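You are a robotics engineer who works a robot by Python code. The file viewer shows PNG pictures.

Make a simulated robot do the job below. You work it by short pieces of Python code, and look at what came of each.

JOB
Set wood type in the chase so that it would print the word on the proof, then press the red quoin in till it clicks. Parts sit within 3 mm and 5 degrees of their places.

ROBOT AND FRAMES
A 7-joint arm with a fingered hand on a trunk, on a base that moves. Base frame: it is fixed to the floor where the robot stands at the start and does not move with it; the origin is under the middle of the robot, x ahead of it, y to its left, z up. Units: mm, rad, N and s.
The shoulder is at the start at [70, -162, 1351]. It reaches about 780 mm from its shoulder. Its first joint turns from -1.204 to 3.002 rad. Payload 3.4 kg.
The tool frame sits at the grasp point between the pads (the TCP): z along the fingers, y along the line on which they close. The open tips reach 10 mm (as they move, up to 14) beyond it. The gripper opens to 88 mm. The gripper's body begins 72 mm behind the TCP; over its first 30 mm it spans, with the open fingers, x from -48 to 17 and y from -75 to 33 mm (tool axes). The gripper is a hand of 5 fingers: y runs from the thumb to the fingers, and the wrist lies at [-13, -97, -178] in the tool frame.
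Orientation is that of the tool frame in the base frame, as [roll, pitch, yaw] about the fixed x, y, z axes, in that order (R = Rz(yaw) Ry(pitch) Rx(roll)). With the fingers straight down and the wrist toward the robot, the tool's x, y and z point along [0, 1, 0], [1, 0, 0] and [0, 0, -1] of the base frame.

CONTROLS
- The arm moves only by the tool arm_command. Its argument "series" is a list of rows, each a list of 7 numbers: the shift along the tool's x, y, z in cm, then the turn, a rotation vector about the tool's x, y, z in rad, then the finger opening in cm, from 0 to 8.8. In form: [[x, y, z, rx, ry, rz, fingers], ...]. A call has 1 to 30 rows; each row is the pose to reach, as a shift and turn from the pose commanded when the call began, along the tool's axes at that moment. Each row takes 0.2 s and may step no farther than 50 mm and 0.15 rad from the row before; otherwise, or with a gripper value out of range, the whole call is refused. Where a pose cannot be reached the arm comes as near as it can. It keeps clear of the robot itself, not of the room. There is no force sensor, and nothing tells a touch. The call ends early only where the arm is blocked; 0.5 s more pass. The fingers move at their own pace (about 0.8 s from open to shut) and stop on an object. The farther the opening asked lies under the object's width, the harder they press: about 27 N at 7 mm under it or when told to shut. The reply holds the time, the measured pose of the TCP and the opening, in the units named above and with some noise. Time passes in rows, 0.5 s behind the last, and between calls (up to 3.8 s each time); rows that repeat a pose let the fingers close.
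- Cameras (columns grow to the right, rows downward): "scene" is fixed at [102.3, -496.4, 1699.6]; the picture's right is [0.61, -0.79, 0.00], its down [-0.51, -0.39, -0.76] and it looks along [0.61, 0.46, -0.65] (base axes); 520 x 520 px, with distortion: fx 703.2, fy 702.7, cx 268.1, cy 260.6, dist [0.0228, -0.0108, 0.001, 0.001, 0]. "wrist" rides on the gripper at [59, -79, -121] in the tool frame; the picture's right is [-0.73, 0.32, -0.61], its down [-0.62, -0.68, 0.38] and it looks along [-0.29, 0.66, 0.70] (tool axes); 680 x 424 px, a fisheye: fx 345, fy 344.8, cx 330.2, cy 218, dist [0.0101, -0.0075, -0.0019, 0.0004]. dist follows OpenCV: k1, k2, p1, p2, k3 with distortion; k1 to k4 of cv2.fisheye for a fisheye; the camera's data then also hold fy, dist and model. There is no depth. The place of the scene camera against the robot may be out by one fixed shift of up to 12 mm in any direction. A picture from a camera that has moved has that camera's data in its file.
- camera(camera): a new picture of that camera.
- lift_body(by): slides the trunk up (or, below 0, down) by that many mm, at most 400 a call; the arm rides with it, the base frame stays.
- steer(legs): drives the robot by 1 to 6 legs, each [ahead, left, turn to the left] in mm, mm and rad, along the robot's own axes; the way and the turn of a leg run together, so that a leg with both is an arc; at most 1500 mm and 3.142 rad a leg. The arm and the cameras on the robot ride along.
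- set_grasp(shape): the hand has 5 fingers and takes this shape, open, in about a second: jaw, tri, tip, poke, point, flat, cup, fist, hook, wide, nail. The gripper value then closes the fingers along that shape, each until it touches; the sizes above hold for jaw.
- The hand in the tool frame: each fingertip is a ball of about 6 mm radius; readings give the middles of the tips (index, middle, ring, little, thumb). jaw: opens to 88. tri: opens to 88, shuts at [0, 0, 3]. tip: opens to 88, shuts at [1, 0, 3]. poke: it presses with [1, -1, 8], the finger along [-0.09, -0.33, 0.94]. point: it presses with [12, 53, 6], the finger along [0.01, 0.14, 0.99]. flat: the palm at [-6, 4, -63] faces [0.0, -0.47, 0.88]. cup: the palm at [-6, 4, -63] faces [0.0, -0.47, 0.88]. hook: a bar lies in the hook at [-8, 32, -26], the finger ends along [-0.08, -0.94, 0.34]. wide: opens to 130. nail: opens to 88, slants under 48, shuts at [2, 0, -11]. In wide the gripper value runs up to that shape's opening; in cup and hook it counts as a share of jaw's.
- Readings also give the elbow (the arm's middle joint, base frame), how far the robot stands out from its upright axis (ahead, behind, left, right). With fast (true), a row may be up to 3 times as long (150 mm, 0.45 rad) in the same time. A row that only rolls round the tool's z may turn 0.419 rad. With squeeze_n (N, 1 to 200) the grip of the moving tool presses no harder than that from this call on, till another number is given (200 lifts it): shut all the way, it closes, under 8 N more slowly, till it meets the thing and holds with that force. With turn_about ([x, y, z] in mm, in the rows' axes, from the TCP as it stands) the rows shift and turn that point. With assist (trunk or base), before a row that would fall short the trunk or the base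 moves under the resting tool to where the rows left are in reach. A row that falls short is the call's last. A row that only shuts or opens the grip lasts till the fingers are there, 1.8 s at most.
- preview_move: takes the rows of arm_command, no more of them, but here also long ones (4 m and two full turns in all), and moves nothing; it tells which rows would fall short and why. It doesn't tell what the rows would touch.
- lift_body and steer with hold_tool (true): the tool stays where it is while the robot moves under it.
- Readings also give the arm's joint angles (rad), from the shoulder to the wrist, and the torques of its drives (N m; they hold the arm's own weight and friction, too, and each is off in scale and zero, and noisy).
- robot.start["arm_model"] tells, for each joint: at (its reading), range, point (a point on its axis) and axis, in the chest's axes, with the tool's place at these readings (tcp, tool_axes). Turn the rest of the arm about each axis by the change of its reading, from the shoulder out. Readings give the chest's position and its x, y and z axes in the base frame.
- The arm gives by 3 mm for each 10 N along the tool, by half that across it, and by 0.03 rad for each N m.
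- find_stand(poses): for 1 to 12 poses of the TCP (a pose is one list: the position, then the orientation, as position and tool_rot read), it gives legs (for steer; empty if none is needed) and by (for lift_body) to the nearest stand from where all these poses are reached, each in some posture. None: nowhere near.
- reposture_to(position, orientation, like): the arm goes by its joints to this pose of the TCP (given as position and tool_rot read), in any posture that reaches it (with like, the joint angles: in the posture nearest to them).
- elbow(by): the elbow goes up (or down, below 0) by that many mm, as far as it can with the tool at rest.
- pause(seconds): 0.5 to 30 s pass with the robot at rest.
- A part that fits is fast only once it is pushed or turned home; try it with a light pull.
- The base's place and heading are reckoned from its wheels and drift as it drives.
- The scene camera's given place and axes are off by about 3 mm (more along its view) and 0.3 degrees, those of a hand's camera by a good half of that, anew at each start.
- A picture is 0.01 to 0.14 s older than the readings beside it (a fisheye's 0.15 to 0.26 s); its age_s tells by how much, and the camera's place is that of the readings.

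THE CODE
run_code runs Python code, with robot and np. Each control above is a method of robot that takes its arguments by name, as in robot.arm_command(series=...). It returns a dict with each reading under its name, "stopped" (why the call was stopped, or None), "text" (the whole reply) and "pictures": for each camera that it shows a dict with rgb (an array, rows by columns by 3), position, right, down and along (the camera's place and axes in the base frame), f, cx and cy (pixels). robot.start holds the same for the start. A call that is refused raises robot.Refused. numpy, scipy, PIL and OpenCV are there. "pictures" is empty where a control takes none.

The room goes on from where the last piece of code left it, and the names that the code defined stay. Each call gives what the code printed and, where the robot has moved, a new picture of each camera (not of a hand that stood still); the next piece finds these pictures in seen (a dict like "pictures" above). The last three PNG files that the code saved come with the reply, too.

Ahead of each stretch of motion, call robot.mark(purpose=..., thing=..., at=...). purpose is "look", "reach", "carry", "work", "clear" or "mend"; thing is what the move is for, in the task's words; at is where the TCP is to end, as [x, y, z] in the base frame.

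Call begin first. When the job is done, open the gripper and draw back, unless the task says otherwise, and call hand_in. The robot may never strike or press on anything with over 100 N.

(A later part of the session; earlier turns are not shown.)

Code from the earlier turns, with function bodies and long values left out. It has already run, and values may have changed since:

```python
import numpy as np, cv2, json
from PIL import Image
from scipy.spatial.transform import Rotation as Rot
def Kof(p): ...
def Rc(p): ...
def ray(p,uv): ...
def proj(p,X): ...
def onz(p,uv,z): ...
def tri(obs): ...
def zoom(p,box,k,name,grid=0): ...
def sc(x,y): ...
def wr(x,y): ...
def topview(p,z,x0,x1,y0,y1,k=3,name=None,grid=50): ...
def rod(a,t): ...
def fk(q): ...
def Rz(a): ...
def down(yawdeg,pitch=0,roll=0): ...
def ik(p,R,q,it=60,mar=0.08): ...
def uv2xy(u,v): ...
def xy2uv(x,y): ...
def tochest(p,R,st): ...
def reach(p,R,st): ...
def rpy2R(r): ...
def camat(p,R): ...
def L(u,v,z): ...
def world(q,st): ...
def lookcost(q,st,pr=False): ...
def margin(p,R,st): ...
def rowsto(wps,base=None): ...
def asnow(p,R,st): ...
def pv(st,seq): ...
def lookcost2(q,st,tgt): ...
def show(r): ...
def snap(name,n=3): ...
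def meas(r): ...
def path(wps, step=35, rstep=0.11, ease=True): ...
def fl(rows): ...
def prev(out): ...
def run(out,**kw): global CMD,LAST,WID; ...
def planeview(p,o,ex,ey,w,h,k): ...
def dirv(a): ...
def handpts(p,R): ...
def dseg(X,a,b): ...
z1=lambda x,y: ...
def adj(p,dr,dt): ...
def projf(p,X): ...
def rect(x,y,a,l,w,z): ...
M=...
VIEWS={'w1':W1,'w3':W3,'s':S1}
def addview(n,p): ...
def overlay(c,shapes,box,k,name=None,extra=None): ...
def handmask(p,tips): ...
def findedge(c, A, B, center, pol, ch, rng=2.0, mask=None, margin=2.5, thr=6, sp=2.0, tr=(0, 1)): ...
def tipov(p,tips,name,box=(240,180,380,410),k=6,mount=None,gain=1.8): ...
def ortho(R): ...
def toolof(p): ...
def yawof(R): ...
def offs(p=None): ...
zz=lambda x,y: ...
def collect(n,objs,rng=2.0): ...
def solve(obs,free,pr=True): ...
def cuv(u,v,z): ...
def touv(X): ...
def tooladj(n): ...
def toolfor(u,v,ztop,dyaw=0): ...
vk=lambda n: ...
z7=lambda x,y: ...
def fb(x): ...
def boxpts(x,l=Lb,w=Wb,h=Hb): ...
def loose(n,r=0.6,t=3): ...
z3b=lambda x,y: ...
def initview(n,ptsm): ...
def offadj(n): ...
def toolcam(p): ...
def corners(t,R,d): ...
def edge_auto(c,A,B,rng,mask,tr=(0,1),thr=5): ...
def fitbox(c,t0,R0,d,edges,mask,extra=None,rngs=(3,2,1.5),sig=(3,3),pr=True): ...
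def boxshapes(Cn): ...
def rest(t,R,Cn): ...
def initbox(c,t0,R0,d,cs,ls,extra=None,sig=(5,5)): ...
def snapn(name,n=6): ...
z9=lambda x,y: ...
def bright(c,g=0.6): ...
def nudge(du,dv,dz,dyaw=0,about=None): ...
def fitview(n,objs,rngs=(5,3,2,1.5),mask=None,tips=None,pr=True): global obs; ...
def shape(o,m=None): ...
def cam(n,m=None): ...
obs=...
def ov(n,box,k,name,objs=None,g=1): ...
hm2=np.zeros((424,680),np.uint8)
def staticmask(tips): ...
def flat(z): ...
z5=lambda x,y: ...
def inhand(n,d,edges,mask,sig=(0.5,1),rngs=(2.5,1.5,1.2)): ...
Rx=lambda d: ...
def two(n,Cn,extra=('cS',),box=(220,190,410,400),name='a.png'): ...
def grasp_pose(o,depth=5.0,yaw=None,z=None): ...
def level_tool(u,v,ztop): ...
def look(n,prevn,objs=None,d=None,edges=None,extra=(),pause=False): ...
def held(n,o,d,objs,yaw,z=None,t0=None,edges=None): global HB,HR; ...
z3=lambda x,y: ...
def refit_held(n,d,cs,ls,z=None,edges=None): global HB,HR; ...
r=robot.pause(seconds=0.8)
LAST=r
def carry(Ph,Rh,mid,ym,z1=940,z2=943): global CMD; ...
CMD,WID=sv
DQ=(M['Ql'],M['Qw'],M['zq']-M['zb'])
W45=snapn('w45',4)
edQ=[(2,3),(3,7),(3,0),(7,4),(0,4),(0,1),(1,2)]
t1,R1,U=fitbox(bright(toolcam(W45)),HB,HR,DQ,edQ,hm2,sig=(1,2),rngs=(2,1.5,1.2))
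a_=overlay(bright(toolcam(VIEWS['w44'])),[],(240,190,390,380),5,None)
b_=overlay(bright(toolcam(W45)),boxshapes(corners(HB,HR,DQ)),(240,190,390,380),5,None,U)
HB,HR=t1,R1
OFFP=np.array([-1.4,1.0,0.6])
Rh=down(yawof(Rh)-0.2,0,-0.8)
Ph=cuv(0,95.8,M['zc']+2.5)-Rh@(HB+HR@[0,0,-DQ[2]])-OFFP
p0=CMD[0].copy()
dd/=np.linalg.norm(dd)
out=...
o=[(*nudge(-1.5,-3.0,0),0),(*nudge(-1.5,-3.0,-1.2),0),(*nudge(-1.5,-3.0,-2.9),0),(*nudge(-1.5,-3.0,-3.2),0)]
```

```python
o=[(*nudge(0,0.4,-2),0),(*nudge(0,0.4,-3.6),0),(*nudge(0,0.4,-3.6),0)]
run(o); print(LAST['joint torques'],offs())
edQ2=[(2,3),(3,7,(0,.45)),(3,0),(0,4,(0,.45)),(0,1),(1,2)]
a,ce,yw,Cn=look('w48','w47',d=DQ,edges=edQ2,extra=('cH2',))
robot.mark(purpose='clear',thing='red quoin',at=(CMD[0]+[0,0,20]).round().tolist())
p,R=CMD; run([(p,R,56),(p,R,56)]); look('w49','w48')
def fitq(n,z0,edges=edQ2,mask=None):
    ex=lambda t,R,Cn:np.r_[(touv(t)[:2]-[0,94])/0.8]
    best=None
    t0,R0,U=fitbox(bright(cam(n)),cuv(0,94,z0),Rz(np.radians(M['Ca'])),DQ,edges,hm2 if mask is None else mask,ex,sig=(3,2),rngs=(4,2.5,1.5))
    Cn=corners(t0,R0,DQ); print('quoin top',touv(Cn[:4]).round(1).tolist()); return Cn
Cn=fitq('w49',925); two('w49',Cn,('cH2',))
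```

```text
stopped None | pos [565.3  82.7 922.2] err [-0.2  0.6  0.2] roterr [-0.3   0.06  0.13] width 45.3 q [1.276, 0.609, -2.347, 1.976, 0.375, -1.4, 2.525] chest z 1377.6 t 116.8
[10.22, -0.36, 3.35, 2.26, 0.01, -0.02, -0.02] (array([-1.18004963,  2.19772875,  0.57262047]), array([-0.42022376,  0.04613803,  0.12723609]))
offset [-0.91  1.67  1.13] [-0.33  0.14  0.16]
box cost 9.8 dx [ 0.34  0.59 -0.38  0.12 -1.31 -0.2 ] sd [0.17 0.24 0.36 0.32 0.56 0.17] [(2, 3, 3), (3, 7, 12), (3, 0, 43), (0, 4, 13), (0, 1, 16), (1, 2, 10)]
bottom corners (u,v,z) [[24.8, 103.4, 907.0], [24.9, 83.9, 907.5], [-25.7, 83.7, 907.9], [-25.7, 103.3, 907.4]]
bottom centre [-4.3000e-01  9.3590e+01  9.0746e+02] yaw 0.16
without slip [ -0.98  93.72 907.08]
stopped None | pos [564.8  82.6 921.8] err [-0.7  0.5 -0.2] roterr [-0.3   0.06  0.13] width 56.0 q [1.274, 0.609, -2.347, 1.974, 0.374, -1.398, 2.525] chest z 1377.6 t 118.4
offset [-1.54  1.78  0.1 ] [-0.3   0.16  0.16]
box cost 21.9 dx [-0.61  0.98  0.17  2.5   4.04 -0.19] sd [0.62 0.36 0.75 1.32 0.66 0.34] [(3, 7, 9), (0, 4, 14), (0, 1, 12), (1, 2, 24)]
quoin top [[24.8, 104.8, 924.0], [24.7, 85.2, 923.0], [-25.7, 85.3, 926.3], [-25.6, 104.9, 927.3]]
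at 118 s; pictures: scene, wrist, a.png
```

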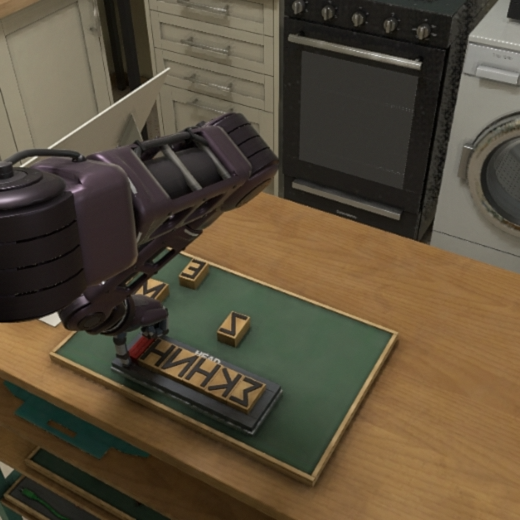

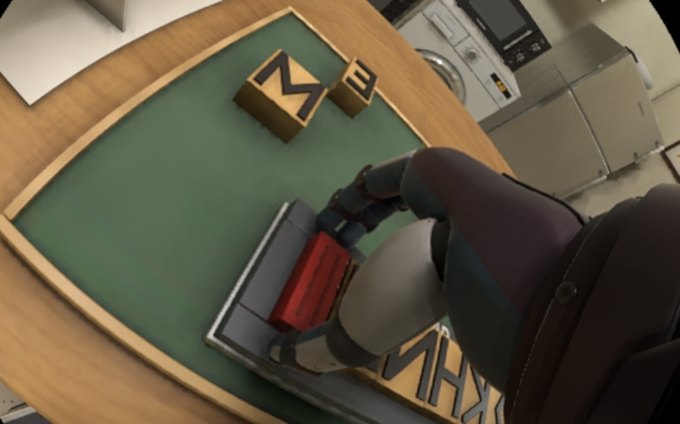

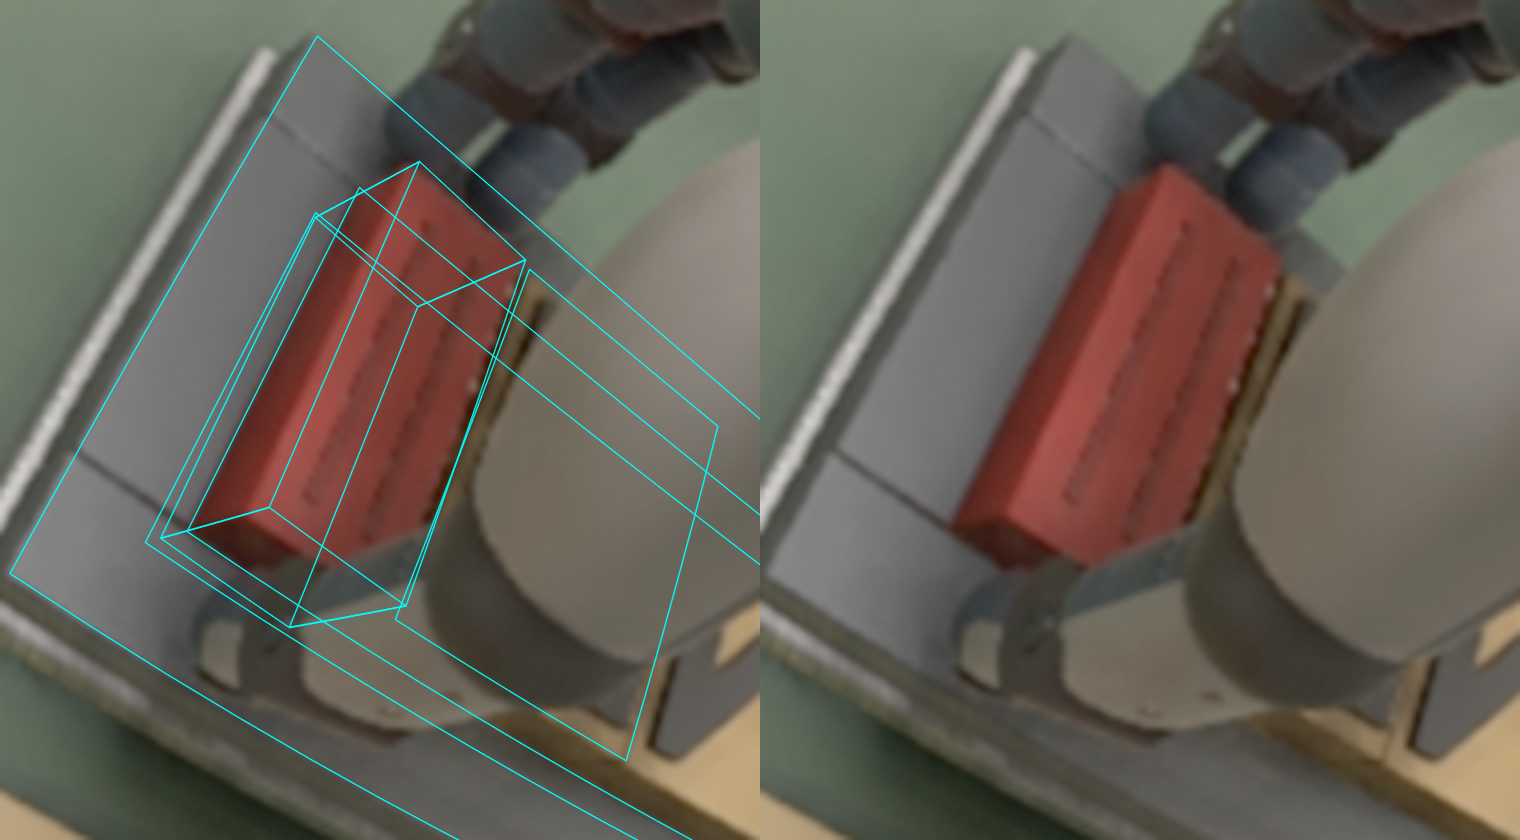

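```python
z4=lambda x,y:np.array([220+x/4-.5,190+y/4-.5])
def fitq(n,cs,ls=(),edges=((2,3),(3,0),(0,1),(1,2),(3,7,(0,.4)),(0,4,(0,.4))),mask=None):
    ex=lambda t,R,Cn:np.r_[(touv(t)[:2]-[0,94.1])/0.7]
    c=bright(cam(n)); t0,R0=initbox(c,cuv(0,94,923),Rz(np.radians(M['Ca'])),DQ,cs,ls,ex,sig=(4,1.5))
    t0,R0,U=fitbox(c,t0,R0,DQ,edges,hm2 if mask is None else mask,ex,sig=(3,1.5),rngs=(1.5,1.2))
    Cn=corners(t0,R0,DQ); print('quoin top',touv(Cn[:4]).round(1).tolist()); return Cn
Cn=fitq('w49',[(0,z4(407,163)),(3,z4(246,517)),(1,z4(523,260))],[(3,2,z4(330,565)),(1,2,z4(425,520))]); two('w49',Cn,('cH2',))
print('seated top would be',M['zs']-(M['zt']-M['zq']))
```

```text
init [-0.11  0.81 -0.86 -1.38  0.34  0.61] [ 0.4  0.6  0.5 -0.4 -0.2 -0.6 -0.7 -0.2 -0.   0.5]
box cost 5.6 dx [-0.16  0.24  0.28  0.18 -0.75 -0.19] sd [0.41 0.24 0.6  0.62 0.49 0.24] [(2, 3, 5), (3, 0, 46), (0, 1, 18), (1, 2, 35), (3, 7, 11), (0, 4, 13)]
quoin top [[25.0, 105.0, 922.3], [25.2, 85.5, 922.7], [-25.3, 85.1, 922.5], [-25.5, 104.7, 922.1]]
seated top would be 921.4053009938972
at 118 s; pictures: a.png
```

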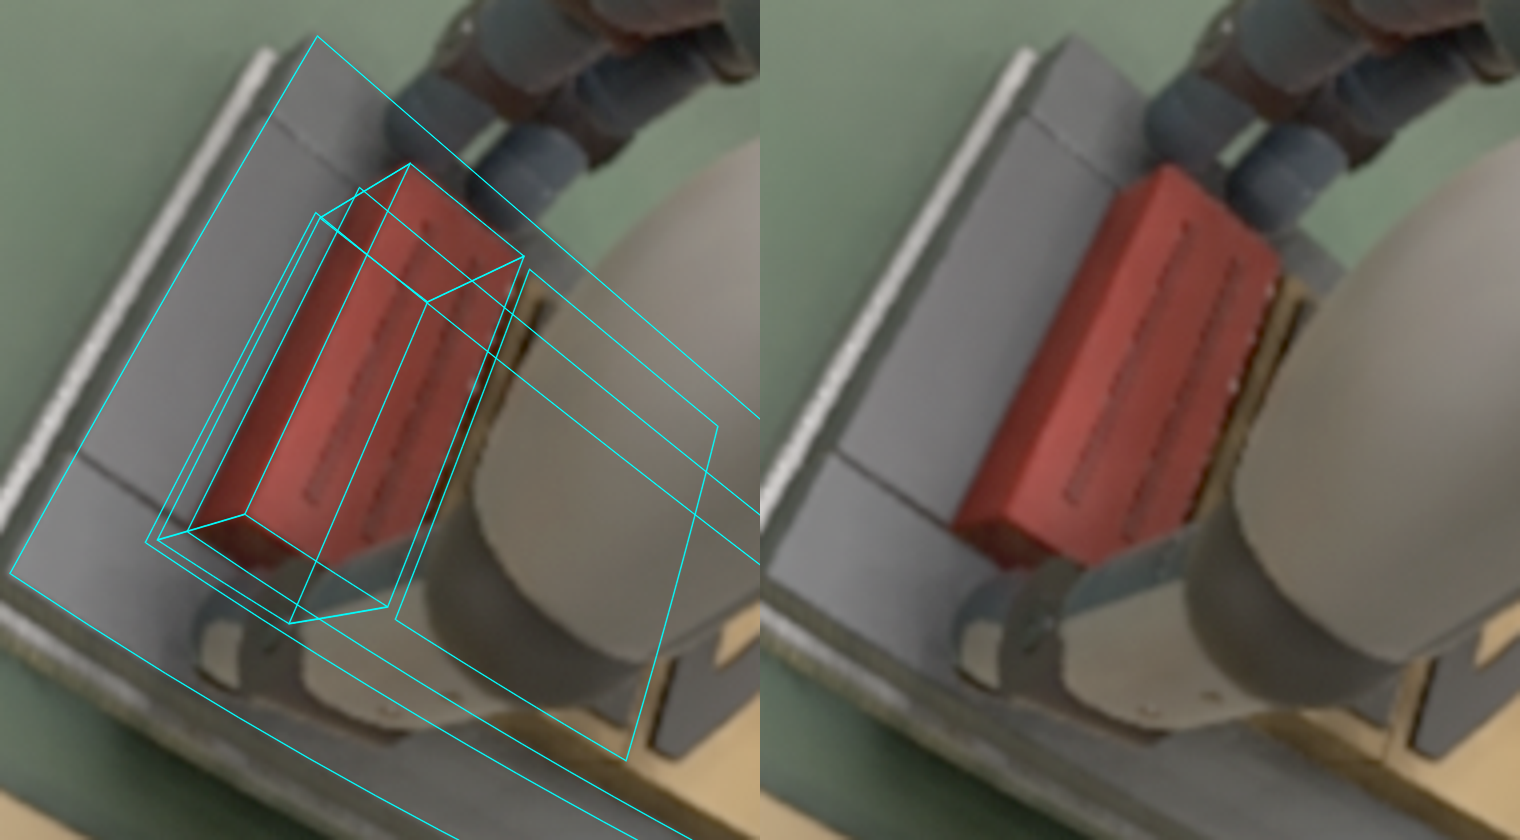

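```python
p,R=CMD; Rq=down(22)
top=cuv(0,94.8,922.4)
Pq=top+[0,0,9]-Rq@[1,-1,0]-np.array([-0.8,1.5,0.1])
o=[(p+[0,0,9],R,57),(np.r_[(p+Pq)[:2]/2,p[2]+22],down(13),57),(np.r_[Pq[:2],952],Rq,57)]
print(prev(o+[(Pq,Rq,57),(Pq-[0,0,18],Rq,57)]))
run(o)
robot.mark(purpose='reach',thing='red quoin',at=Pq.round().tolist())
r=robot.set_grasp(shape='poke'); LAST=r; print(r['text'])
snapn('w50',4)
for i in range(6): M['w50_%d'%i]=M['w49_%d'%i]
PM=np.zeros((424,680),np.uint8); PM[140:,300:]=1
a,b=fitview('w50',['M','Mb','Ci:23','Co:2','T'],mask=PM)
overlay(bright(cam('w50')),[shape(o) for o in('Ci','Co','T','M','cH2','cN')]+[rect(top[0],top[1],M['Ca'],DQ[0],DQ[1],922.4)],(100,100,460,424),4,'a.png',np.vstack([o[4] for o in obs]));
```

```text
every row is in reach
Traceback (most recent call last):
  File "code89", line 7, in <module>
    run(o)
    ~~~^^^
  File "code16", line 26, in run
    r=robot.arm_command(series=fl(rowsto(out)),**kw); LAST=r
Refused: row 3 steps farther than a row can; nothing moved
at 118 s; pictures: scene, wrist
```

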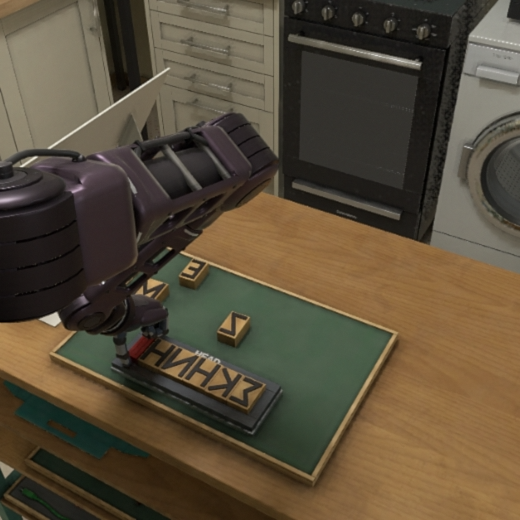

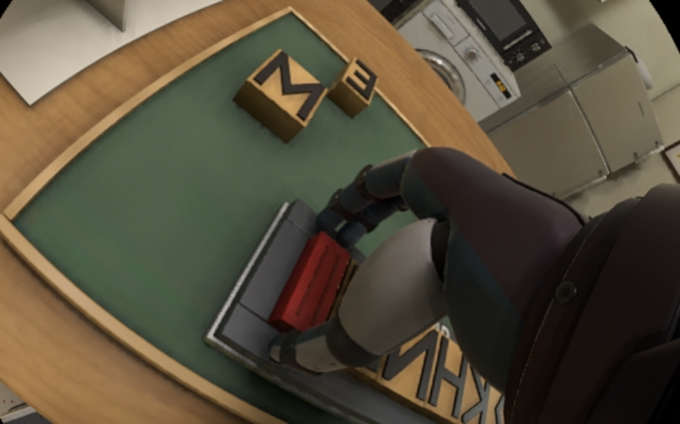

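```python
Rq=down(20); Pq=top+[0,0,9]-Rq@[1,-1,0]-np.array([-0.8,1.5,0.1])
o=[(p+[0,0,9],R,57),(np.r_[(p+Pq)[:2]/2,p[2]+23],down(13),57),(np.r_[Pq[:2],952],Rq,57)]
run(o)
robot.mark(purpose='reach',thing='red quoin',at=Pq.round().tolist())
r=robot.set_grasp(shape='poke'); LAST=r; print(r['text'])
snapn('w50',4)
for i in range(6): M['w50_%d'%i]=M['w49_%d'%i]
PM=np.zeros((424,680),np.uint8); PM[140:,300:]=1
a,b=fitview('w50',['M','Mb','Ci:23','Co:2','T'],mask=PM)
overlay(bright(cam('w50')),[shape(o) for o in('Ci','Co','T','M','cH2','cN')]+[rect(top[0],top[1],M['Ca'],DQ[0],DQ[1],922.4)],(100,100,460,424),4,'a.png',np.vstack([o[4] for o in obs]));
```

```text
stopped None | pos [564.2  82.6 953. ] err [-1.4  1.2  1. ] roterr [-0.28 -0.07  0.07] width 56.6 q [1.319, 0.738, -2.339, 2.101, 0.227, -1.33, 2.313] chest z 1379.6 t 119.6
clock: 121.2
position: [564.3, 82.3, 953.0]
tool_rot: [3.141, 0.006, 1.918]
width: 0.0
shape: poke
fingertips: [[1.0, 4.1, 3.9], [-8.2, -2.7, -35.4], [-21.3, -6.5, -41.7], [-32.7, -7.4, -46.1], [9.6, 0.1, -31.4]]
joint angles: [1.319, 0.738, -2.339, 2.101, 0.227, -1.33, 2.314]
joint torques: [11.2, 1.23, 3.65, 1.69, -0.29, -0.41, -0.06]
elbow: [613.3, -110.7, 1299.9]
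trunk travel left (down, up): [-866.0, 74.0]
robot x, y, heading: [151.9, -34.9, 0.707]
stands out: [427.0, 261.0, 261.0, 430.0]
chest position: [154.3, -35.5, 1379.6]
chest axes: [[0.7599, 0.6501, -0.0005], [-0.6501, 0.7599, 0.0016], [0.0015, -0.0009, 1.0]]
cost 37.8 w50_0 -0.56±0.16; w50_1 1.07±0.15; w50_2 -0.09±0.16; w50_3 -5.69±0.53; w50_4 -2.84±0.74; w50_5 1.23±0.35
offset [-2.32  3.89 -0.71] [-1.15 -0.62 -0.75]
at 121 s; pictures: scene, wrist, a.png
```

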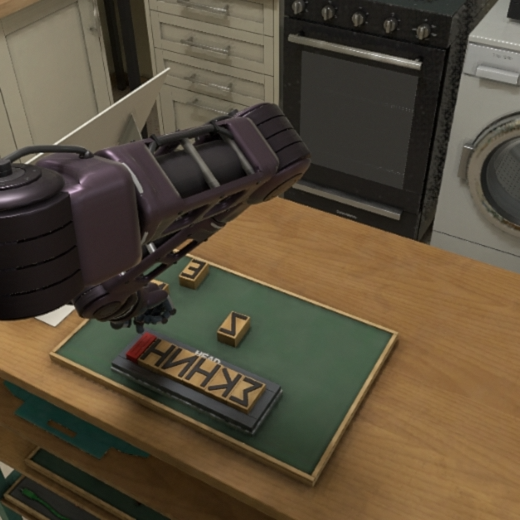

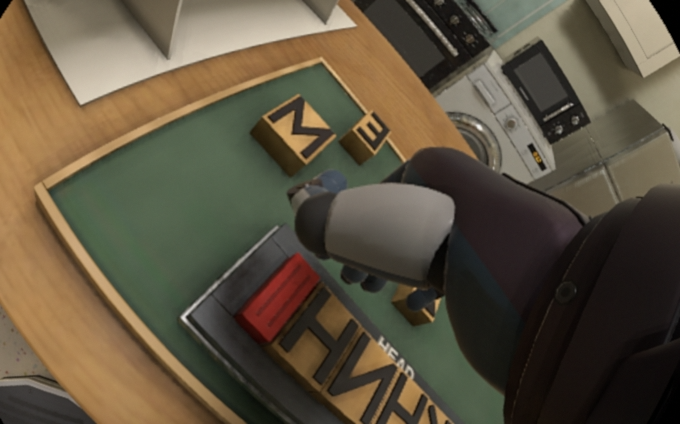

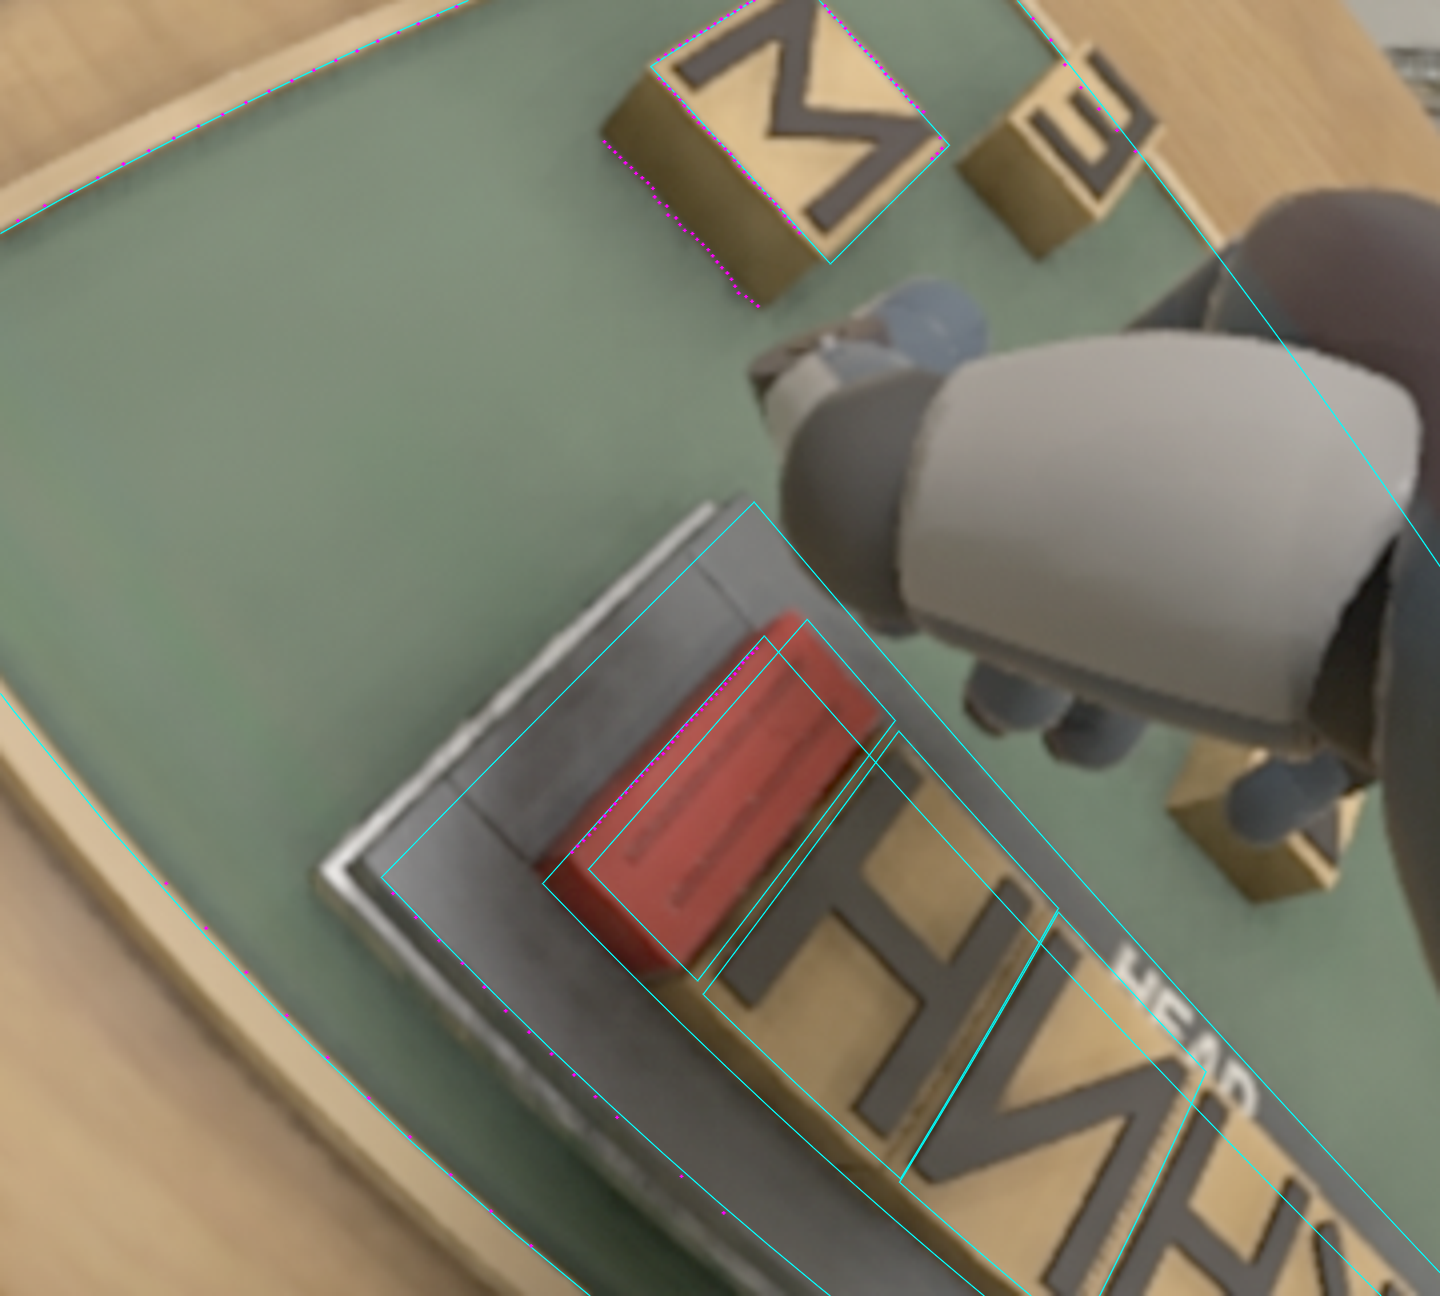

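```python
PM=np.zeros((424,680),np.uint8); cv2.fillPoly(PM,[np.array([(283,185),(330,165),(400,150),(420,140),(680,140),(680,424),(470,424),(440,330),(385,300),(338,288),(330,262),(295,245)])],1)
for i in range(6): M['w50_%d'%i]=0.
zb_=lambda x,y:(100+x/4-.5,100+y/4-.5)
initview('w50',[(shape('Co')[3],zb_(365,860)),(shape('Ci')[3],zb_(533,866)),(shape('cH2')[2],zb_(880,1165)),(shape('M')[3],zb_(650,66)),(shape('M')[1],zb_(947,145)),(shape('T')[3],(47,190)),(shape('T')[0],(321,63))])
PO2=['M','Mb','Ci:2','Co:2','T','cH2:02','cN:02','cH3:2']
a,b=fitview('w50',PO2,mask=PM,rngs=(2.5,2,1.5))
edF=((2,3),(3,0),(0,1),(1,2),(3,7,(0,.4)),(2,6,(0,.4)))
Cn=fitq('w50',[(0,zb_(792,610)),(3,zb_(570,850)),(2,zb_(672,962)),(1,zb_(882,712))],edges=edF,mask=PM)
overlay(bright(cam('w50')),[shape(o) for o in('Ci','Co','T','M','cH2','cN')]+[Cn[:4]],(160,200,400,424),6,'a.png',np.vstack([o[4] for o in obs]));
```

```text
[ 0.02 -0.05 -0.04  0.08  0.24 -0.94] [ 0.9 -0.6 -1.1  0.2  0.5  0.1 -0.7  0.7 -0.1  0.5 -0.2 -0.2  0.5 -1.
  0.  -0.1 -0.1  0.   0.1 -0.3]
cost 25.4 w50_0 -0.09±0.10; w50_1 0.00±0.13; w50_2 -0.17±0.06; w50_3 -0.29±0.57; w50_4 -0.06±0.47; w50_5 0.34±0.19
offset [-2.08  1.23  0.78] [-0.5  -0.01 -0.01]
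init [ 0.49  0.89 -1.82  0.18 -0.19 -0.43] [ 0.4  0.1 -0.6 -0.1  0.6  0.2 -0.4  0.   0.4  0.5]
box cost 12.1 dx [-0.93 -0.06  1.49 -0.48  0.17 -0.1 ] sd [0.35 0.14 0.61 0.88 0.5  0.23] [(2, 3, 19), (3, 0, 38), (0, 1, 16), (1, 2, 34), (3, 7, 8), (2, 6, 8)]
quoin top [[25.0, 104.4, 922.6], [24.8, 84.9, 922.7], [-25.7, 85.3, 922.7], [-25.5, 104.9, 922.6]]
at 121 s; pictures: a.png
```

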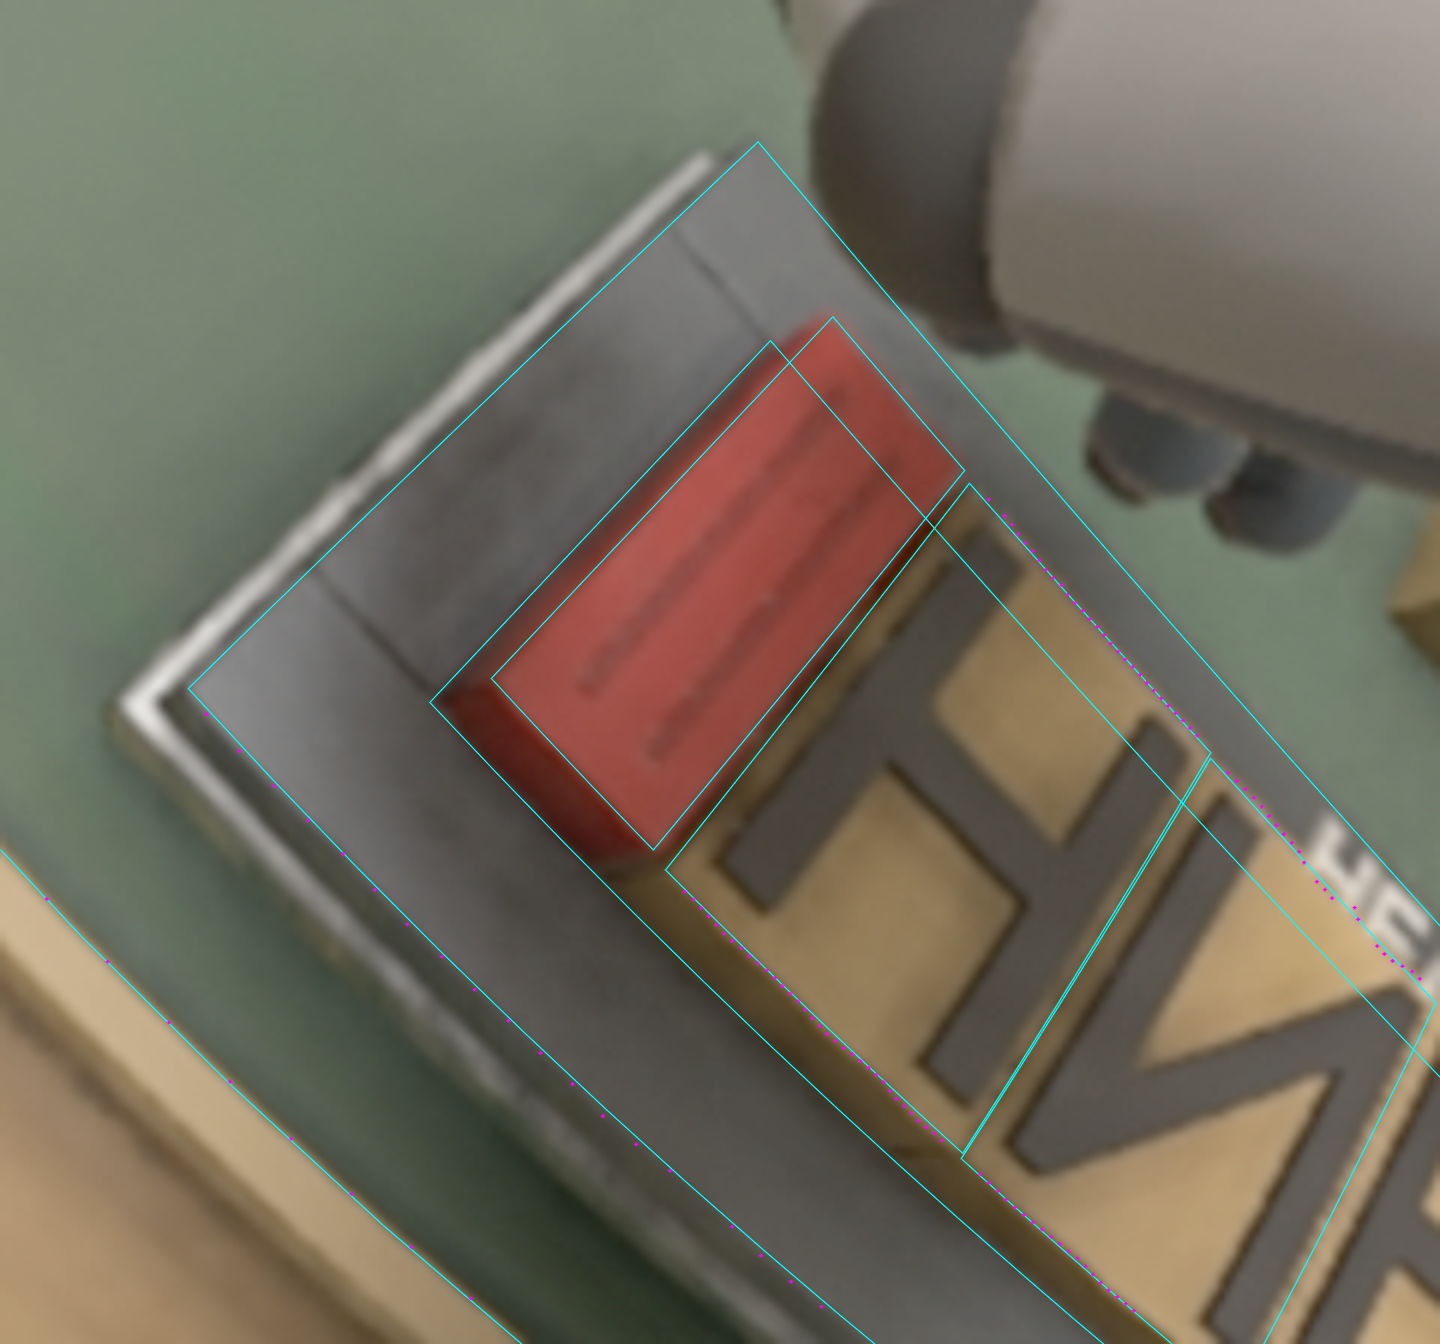

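```python
S_before=np.mean([robot.camera(camera='scene')['pictures']['scene']['rgb'] for _ in range(6)],0)
Rq=CMD[1]; Pq=cuv(-0.3,94.9,922.6)-Rq@[1.5,2,9]-np.array([-1.7,1.3,0.6]); print(Pq.round(1),CMD[0].round(1))
robot.mark(purpose='work',thing='red quoin',at=(Pq-[0,0,2]).round().tolist())
def pressrows(ds): return [(Pq+[0,0,d],Rq,88) for d in ds]
tq0=np.array(LAST['joint torques'])
def force():
    q=np.array(LAST['joint angles']); P,R,ps,ax=fk(q); J=np.cross(ax,P-ps)/1000
    F=np.linalg.lstsq(J,-(np.array(LAST['joint torques'])-tq0),rcond=None)[0]; return (np.array(LAST['chest axes']).T@F).round(1)
run(pressrows([10,3,0,-2.5,-5,-7,-7]),squeeze_n=200); print(LAST['fingertips'],'F',force(),offs())
def qlook(n,prevn):
    snapn(n,4)
    for i in range(6): M[n+'_%d'%i]=M[prevn+'_%d'%i]
    a,b=fitview(n,PO2,mask=PM,rngs=(4,2.5,1.5),pr=False); print('tool z',tooladj(n)[0][2].round(2))
    return overlay(bright(cam(n)),[shape(o) for o in('Ci','Co','cH2','cN')]+[Cn[:4]],(190,180,400,400),6,'a.png')
qlook('w51','w50');
```

```text
[563.5  80.1 931. ] [565.6  81.4 952. ]
stopped None | pos [564.6  79.8 929.5] err [ 1.1 -0.3  5.5] roterr [-0.03 -0.41 -0.11] width 0.0 q [1.173, 0.768, -2.211, 2.03, 0.166, -1.325, 2.241] chest z 1377.6 t 122.8
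[[2.0, -1.9, 3.0], [-8.0, -3.7, -38.7], [-21.4, -6.1, -47.0], [-32.2, -7.4, -51.1], [4.8, -2.6, -33.9]] F [ 3.2 -4.6 18.1] (array([-0.48239454,  0.31267004,  4.46353856]), array([ 0.00743785, -0.40231896, -0.39310272]))
offset [-0.14  0.5   5.23] [ 0.19 -0.19  0.01]
tool z 929.23
at 123 s; pictures: scene, wrist, a.png
```

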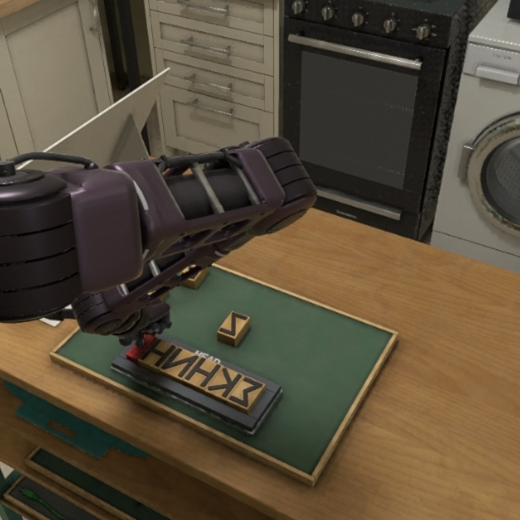

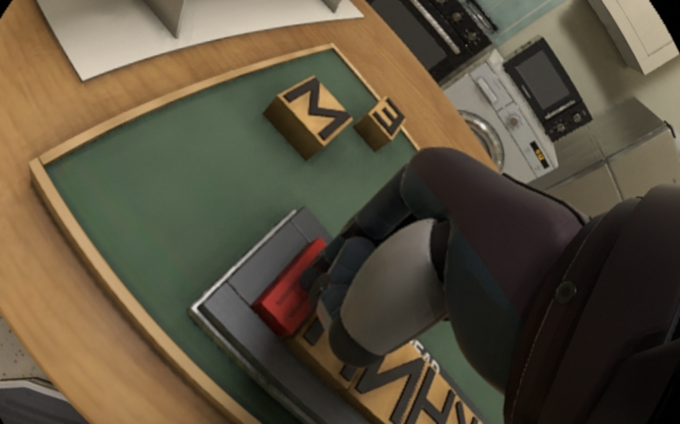

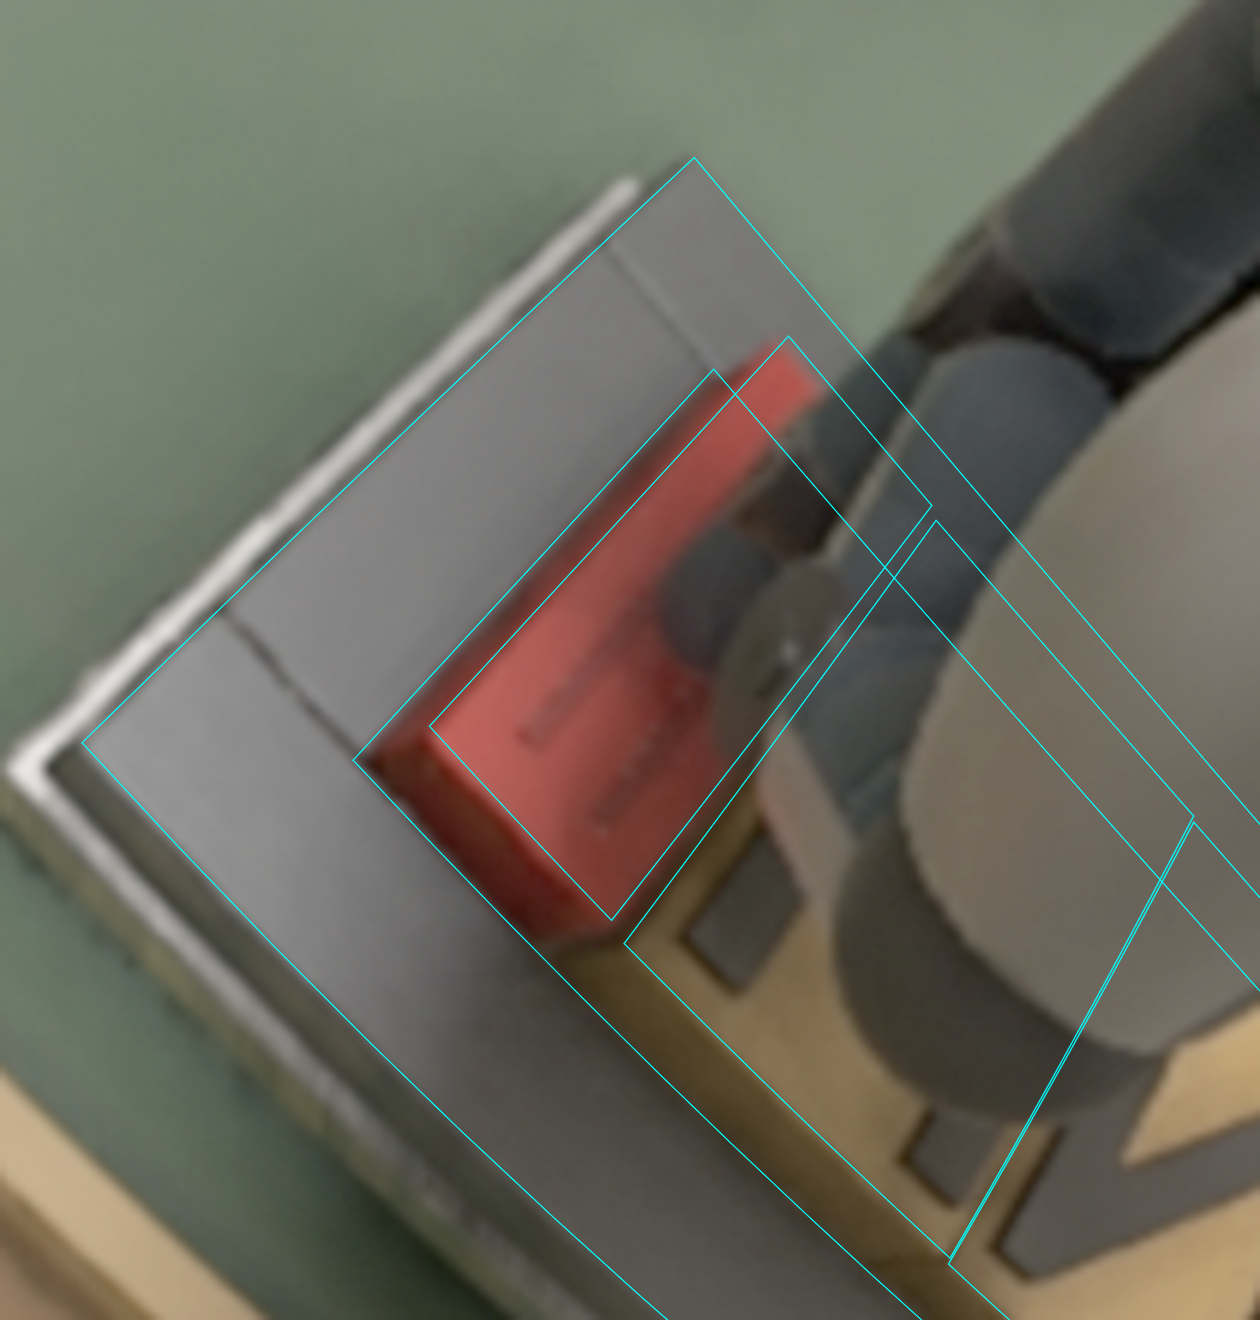

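```python
import inspect
print(force())
run(pressrows([-10,-12,-13,-13]))
print(force(), offs(), LAST['fingertips'][0])
qlook('w52','w51')
```

```text
[ 3.2 -4.6 18.1]
stopped None | pos [565.6  81.2 928.6] err [ 2.1  1.1 10.6] roterr [ 0.39 -0.75 -0.11] width 0.0 q [1.168, 0.768, -2.208, 2.021, 0.157, -1.319, 2.243] chest z 1377.5 t 123.7
[ 5.9 -3.8 28.7] (array([ 1.68726818,  0.59444614, 10.64679839]), array([ 0.25859403, -0.82440401, -0.2412841 ])) [2.1, -2.3, 1.0]
offset [ 1.05  0.72 10.42] [ 0.44 -0.55 -0.05]
tool z 928.42
at 124 s; pictures: scene, wrist, a.png
```

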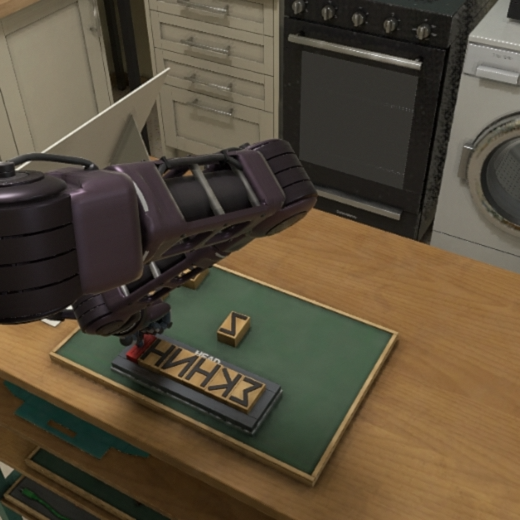

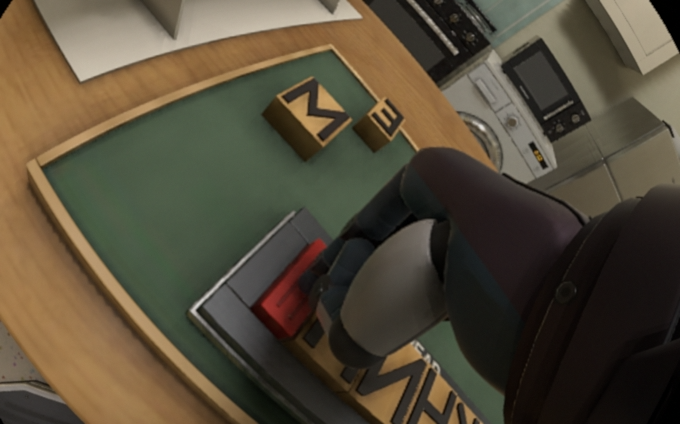

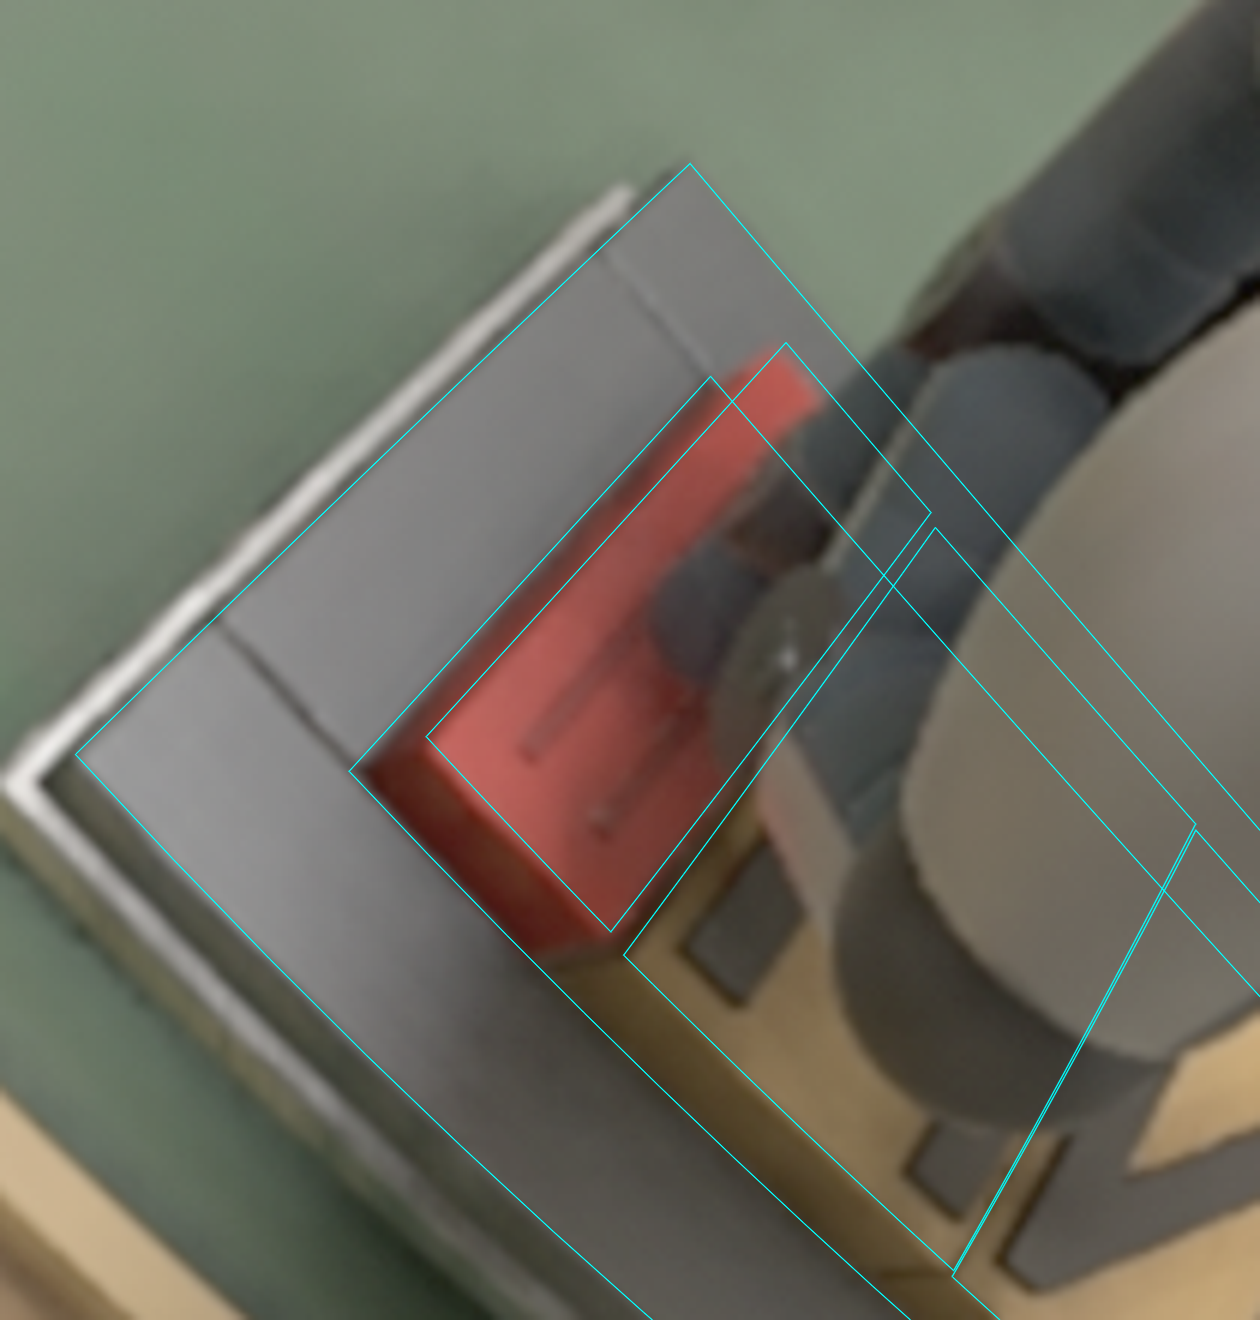

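```python
c=bright(cam('w52'))
overlay(c,[Cn[:4]-[0,0,1.2]],(235,220,345,350),10,'a.png')
overlay(c,[],(235,220,345,350),10,'b.png')
```

```text
at 124 s; pictures: a.png, b.png
```

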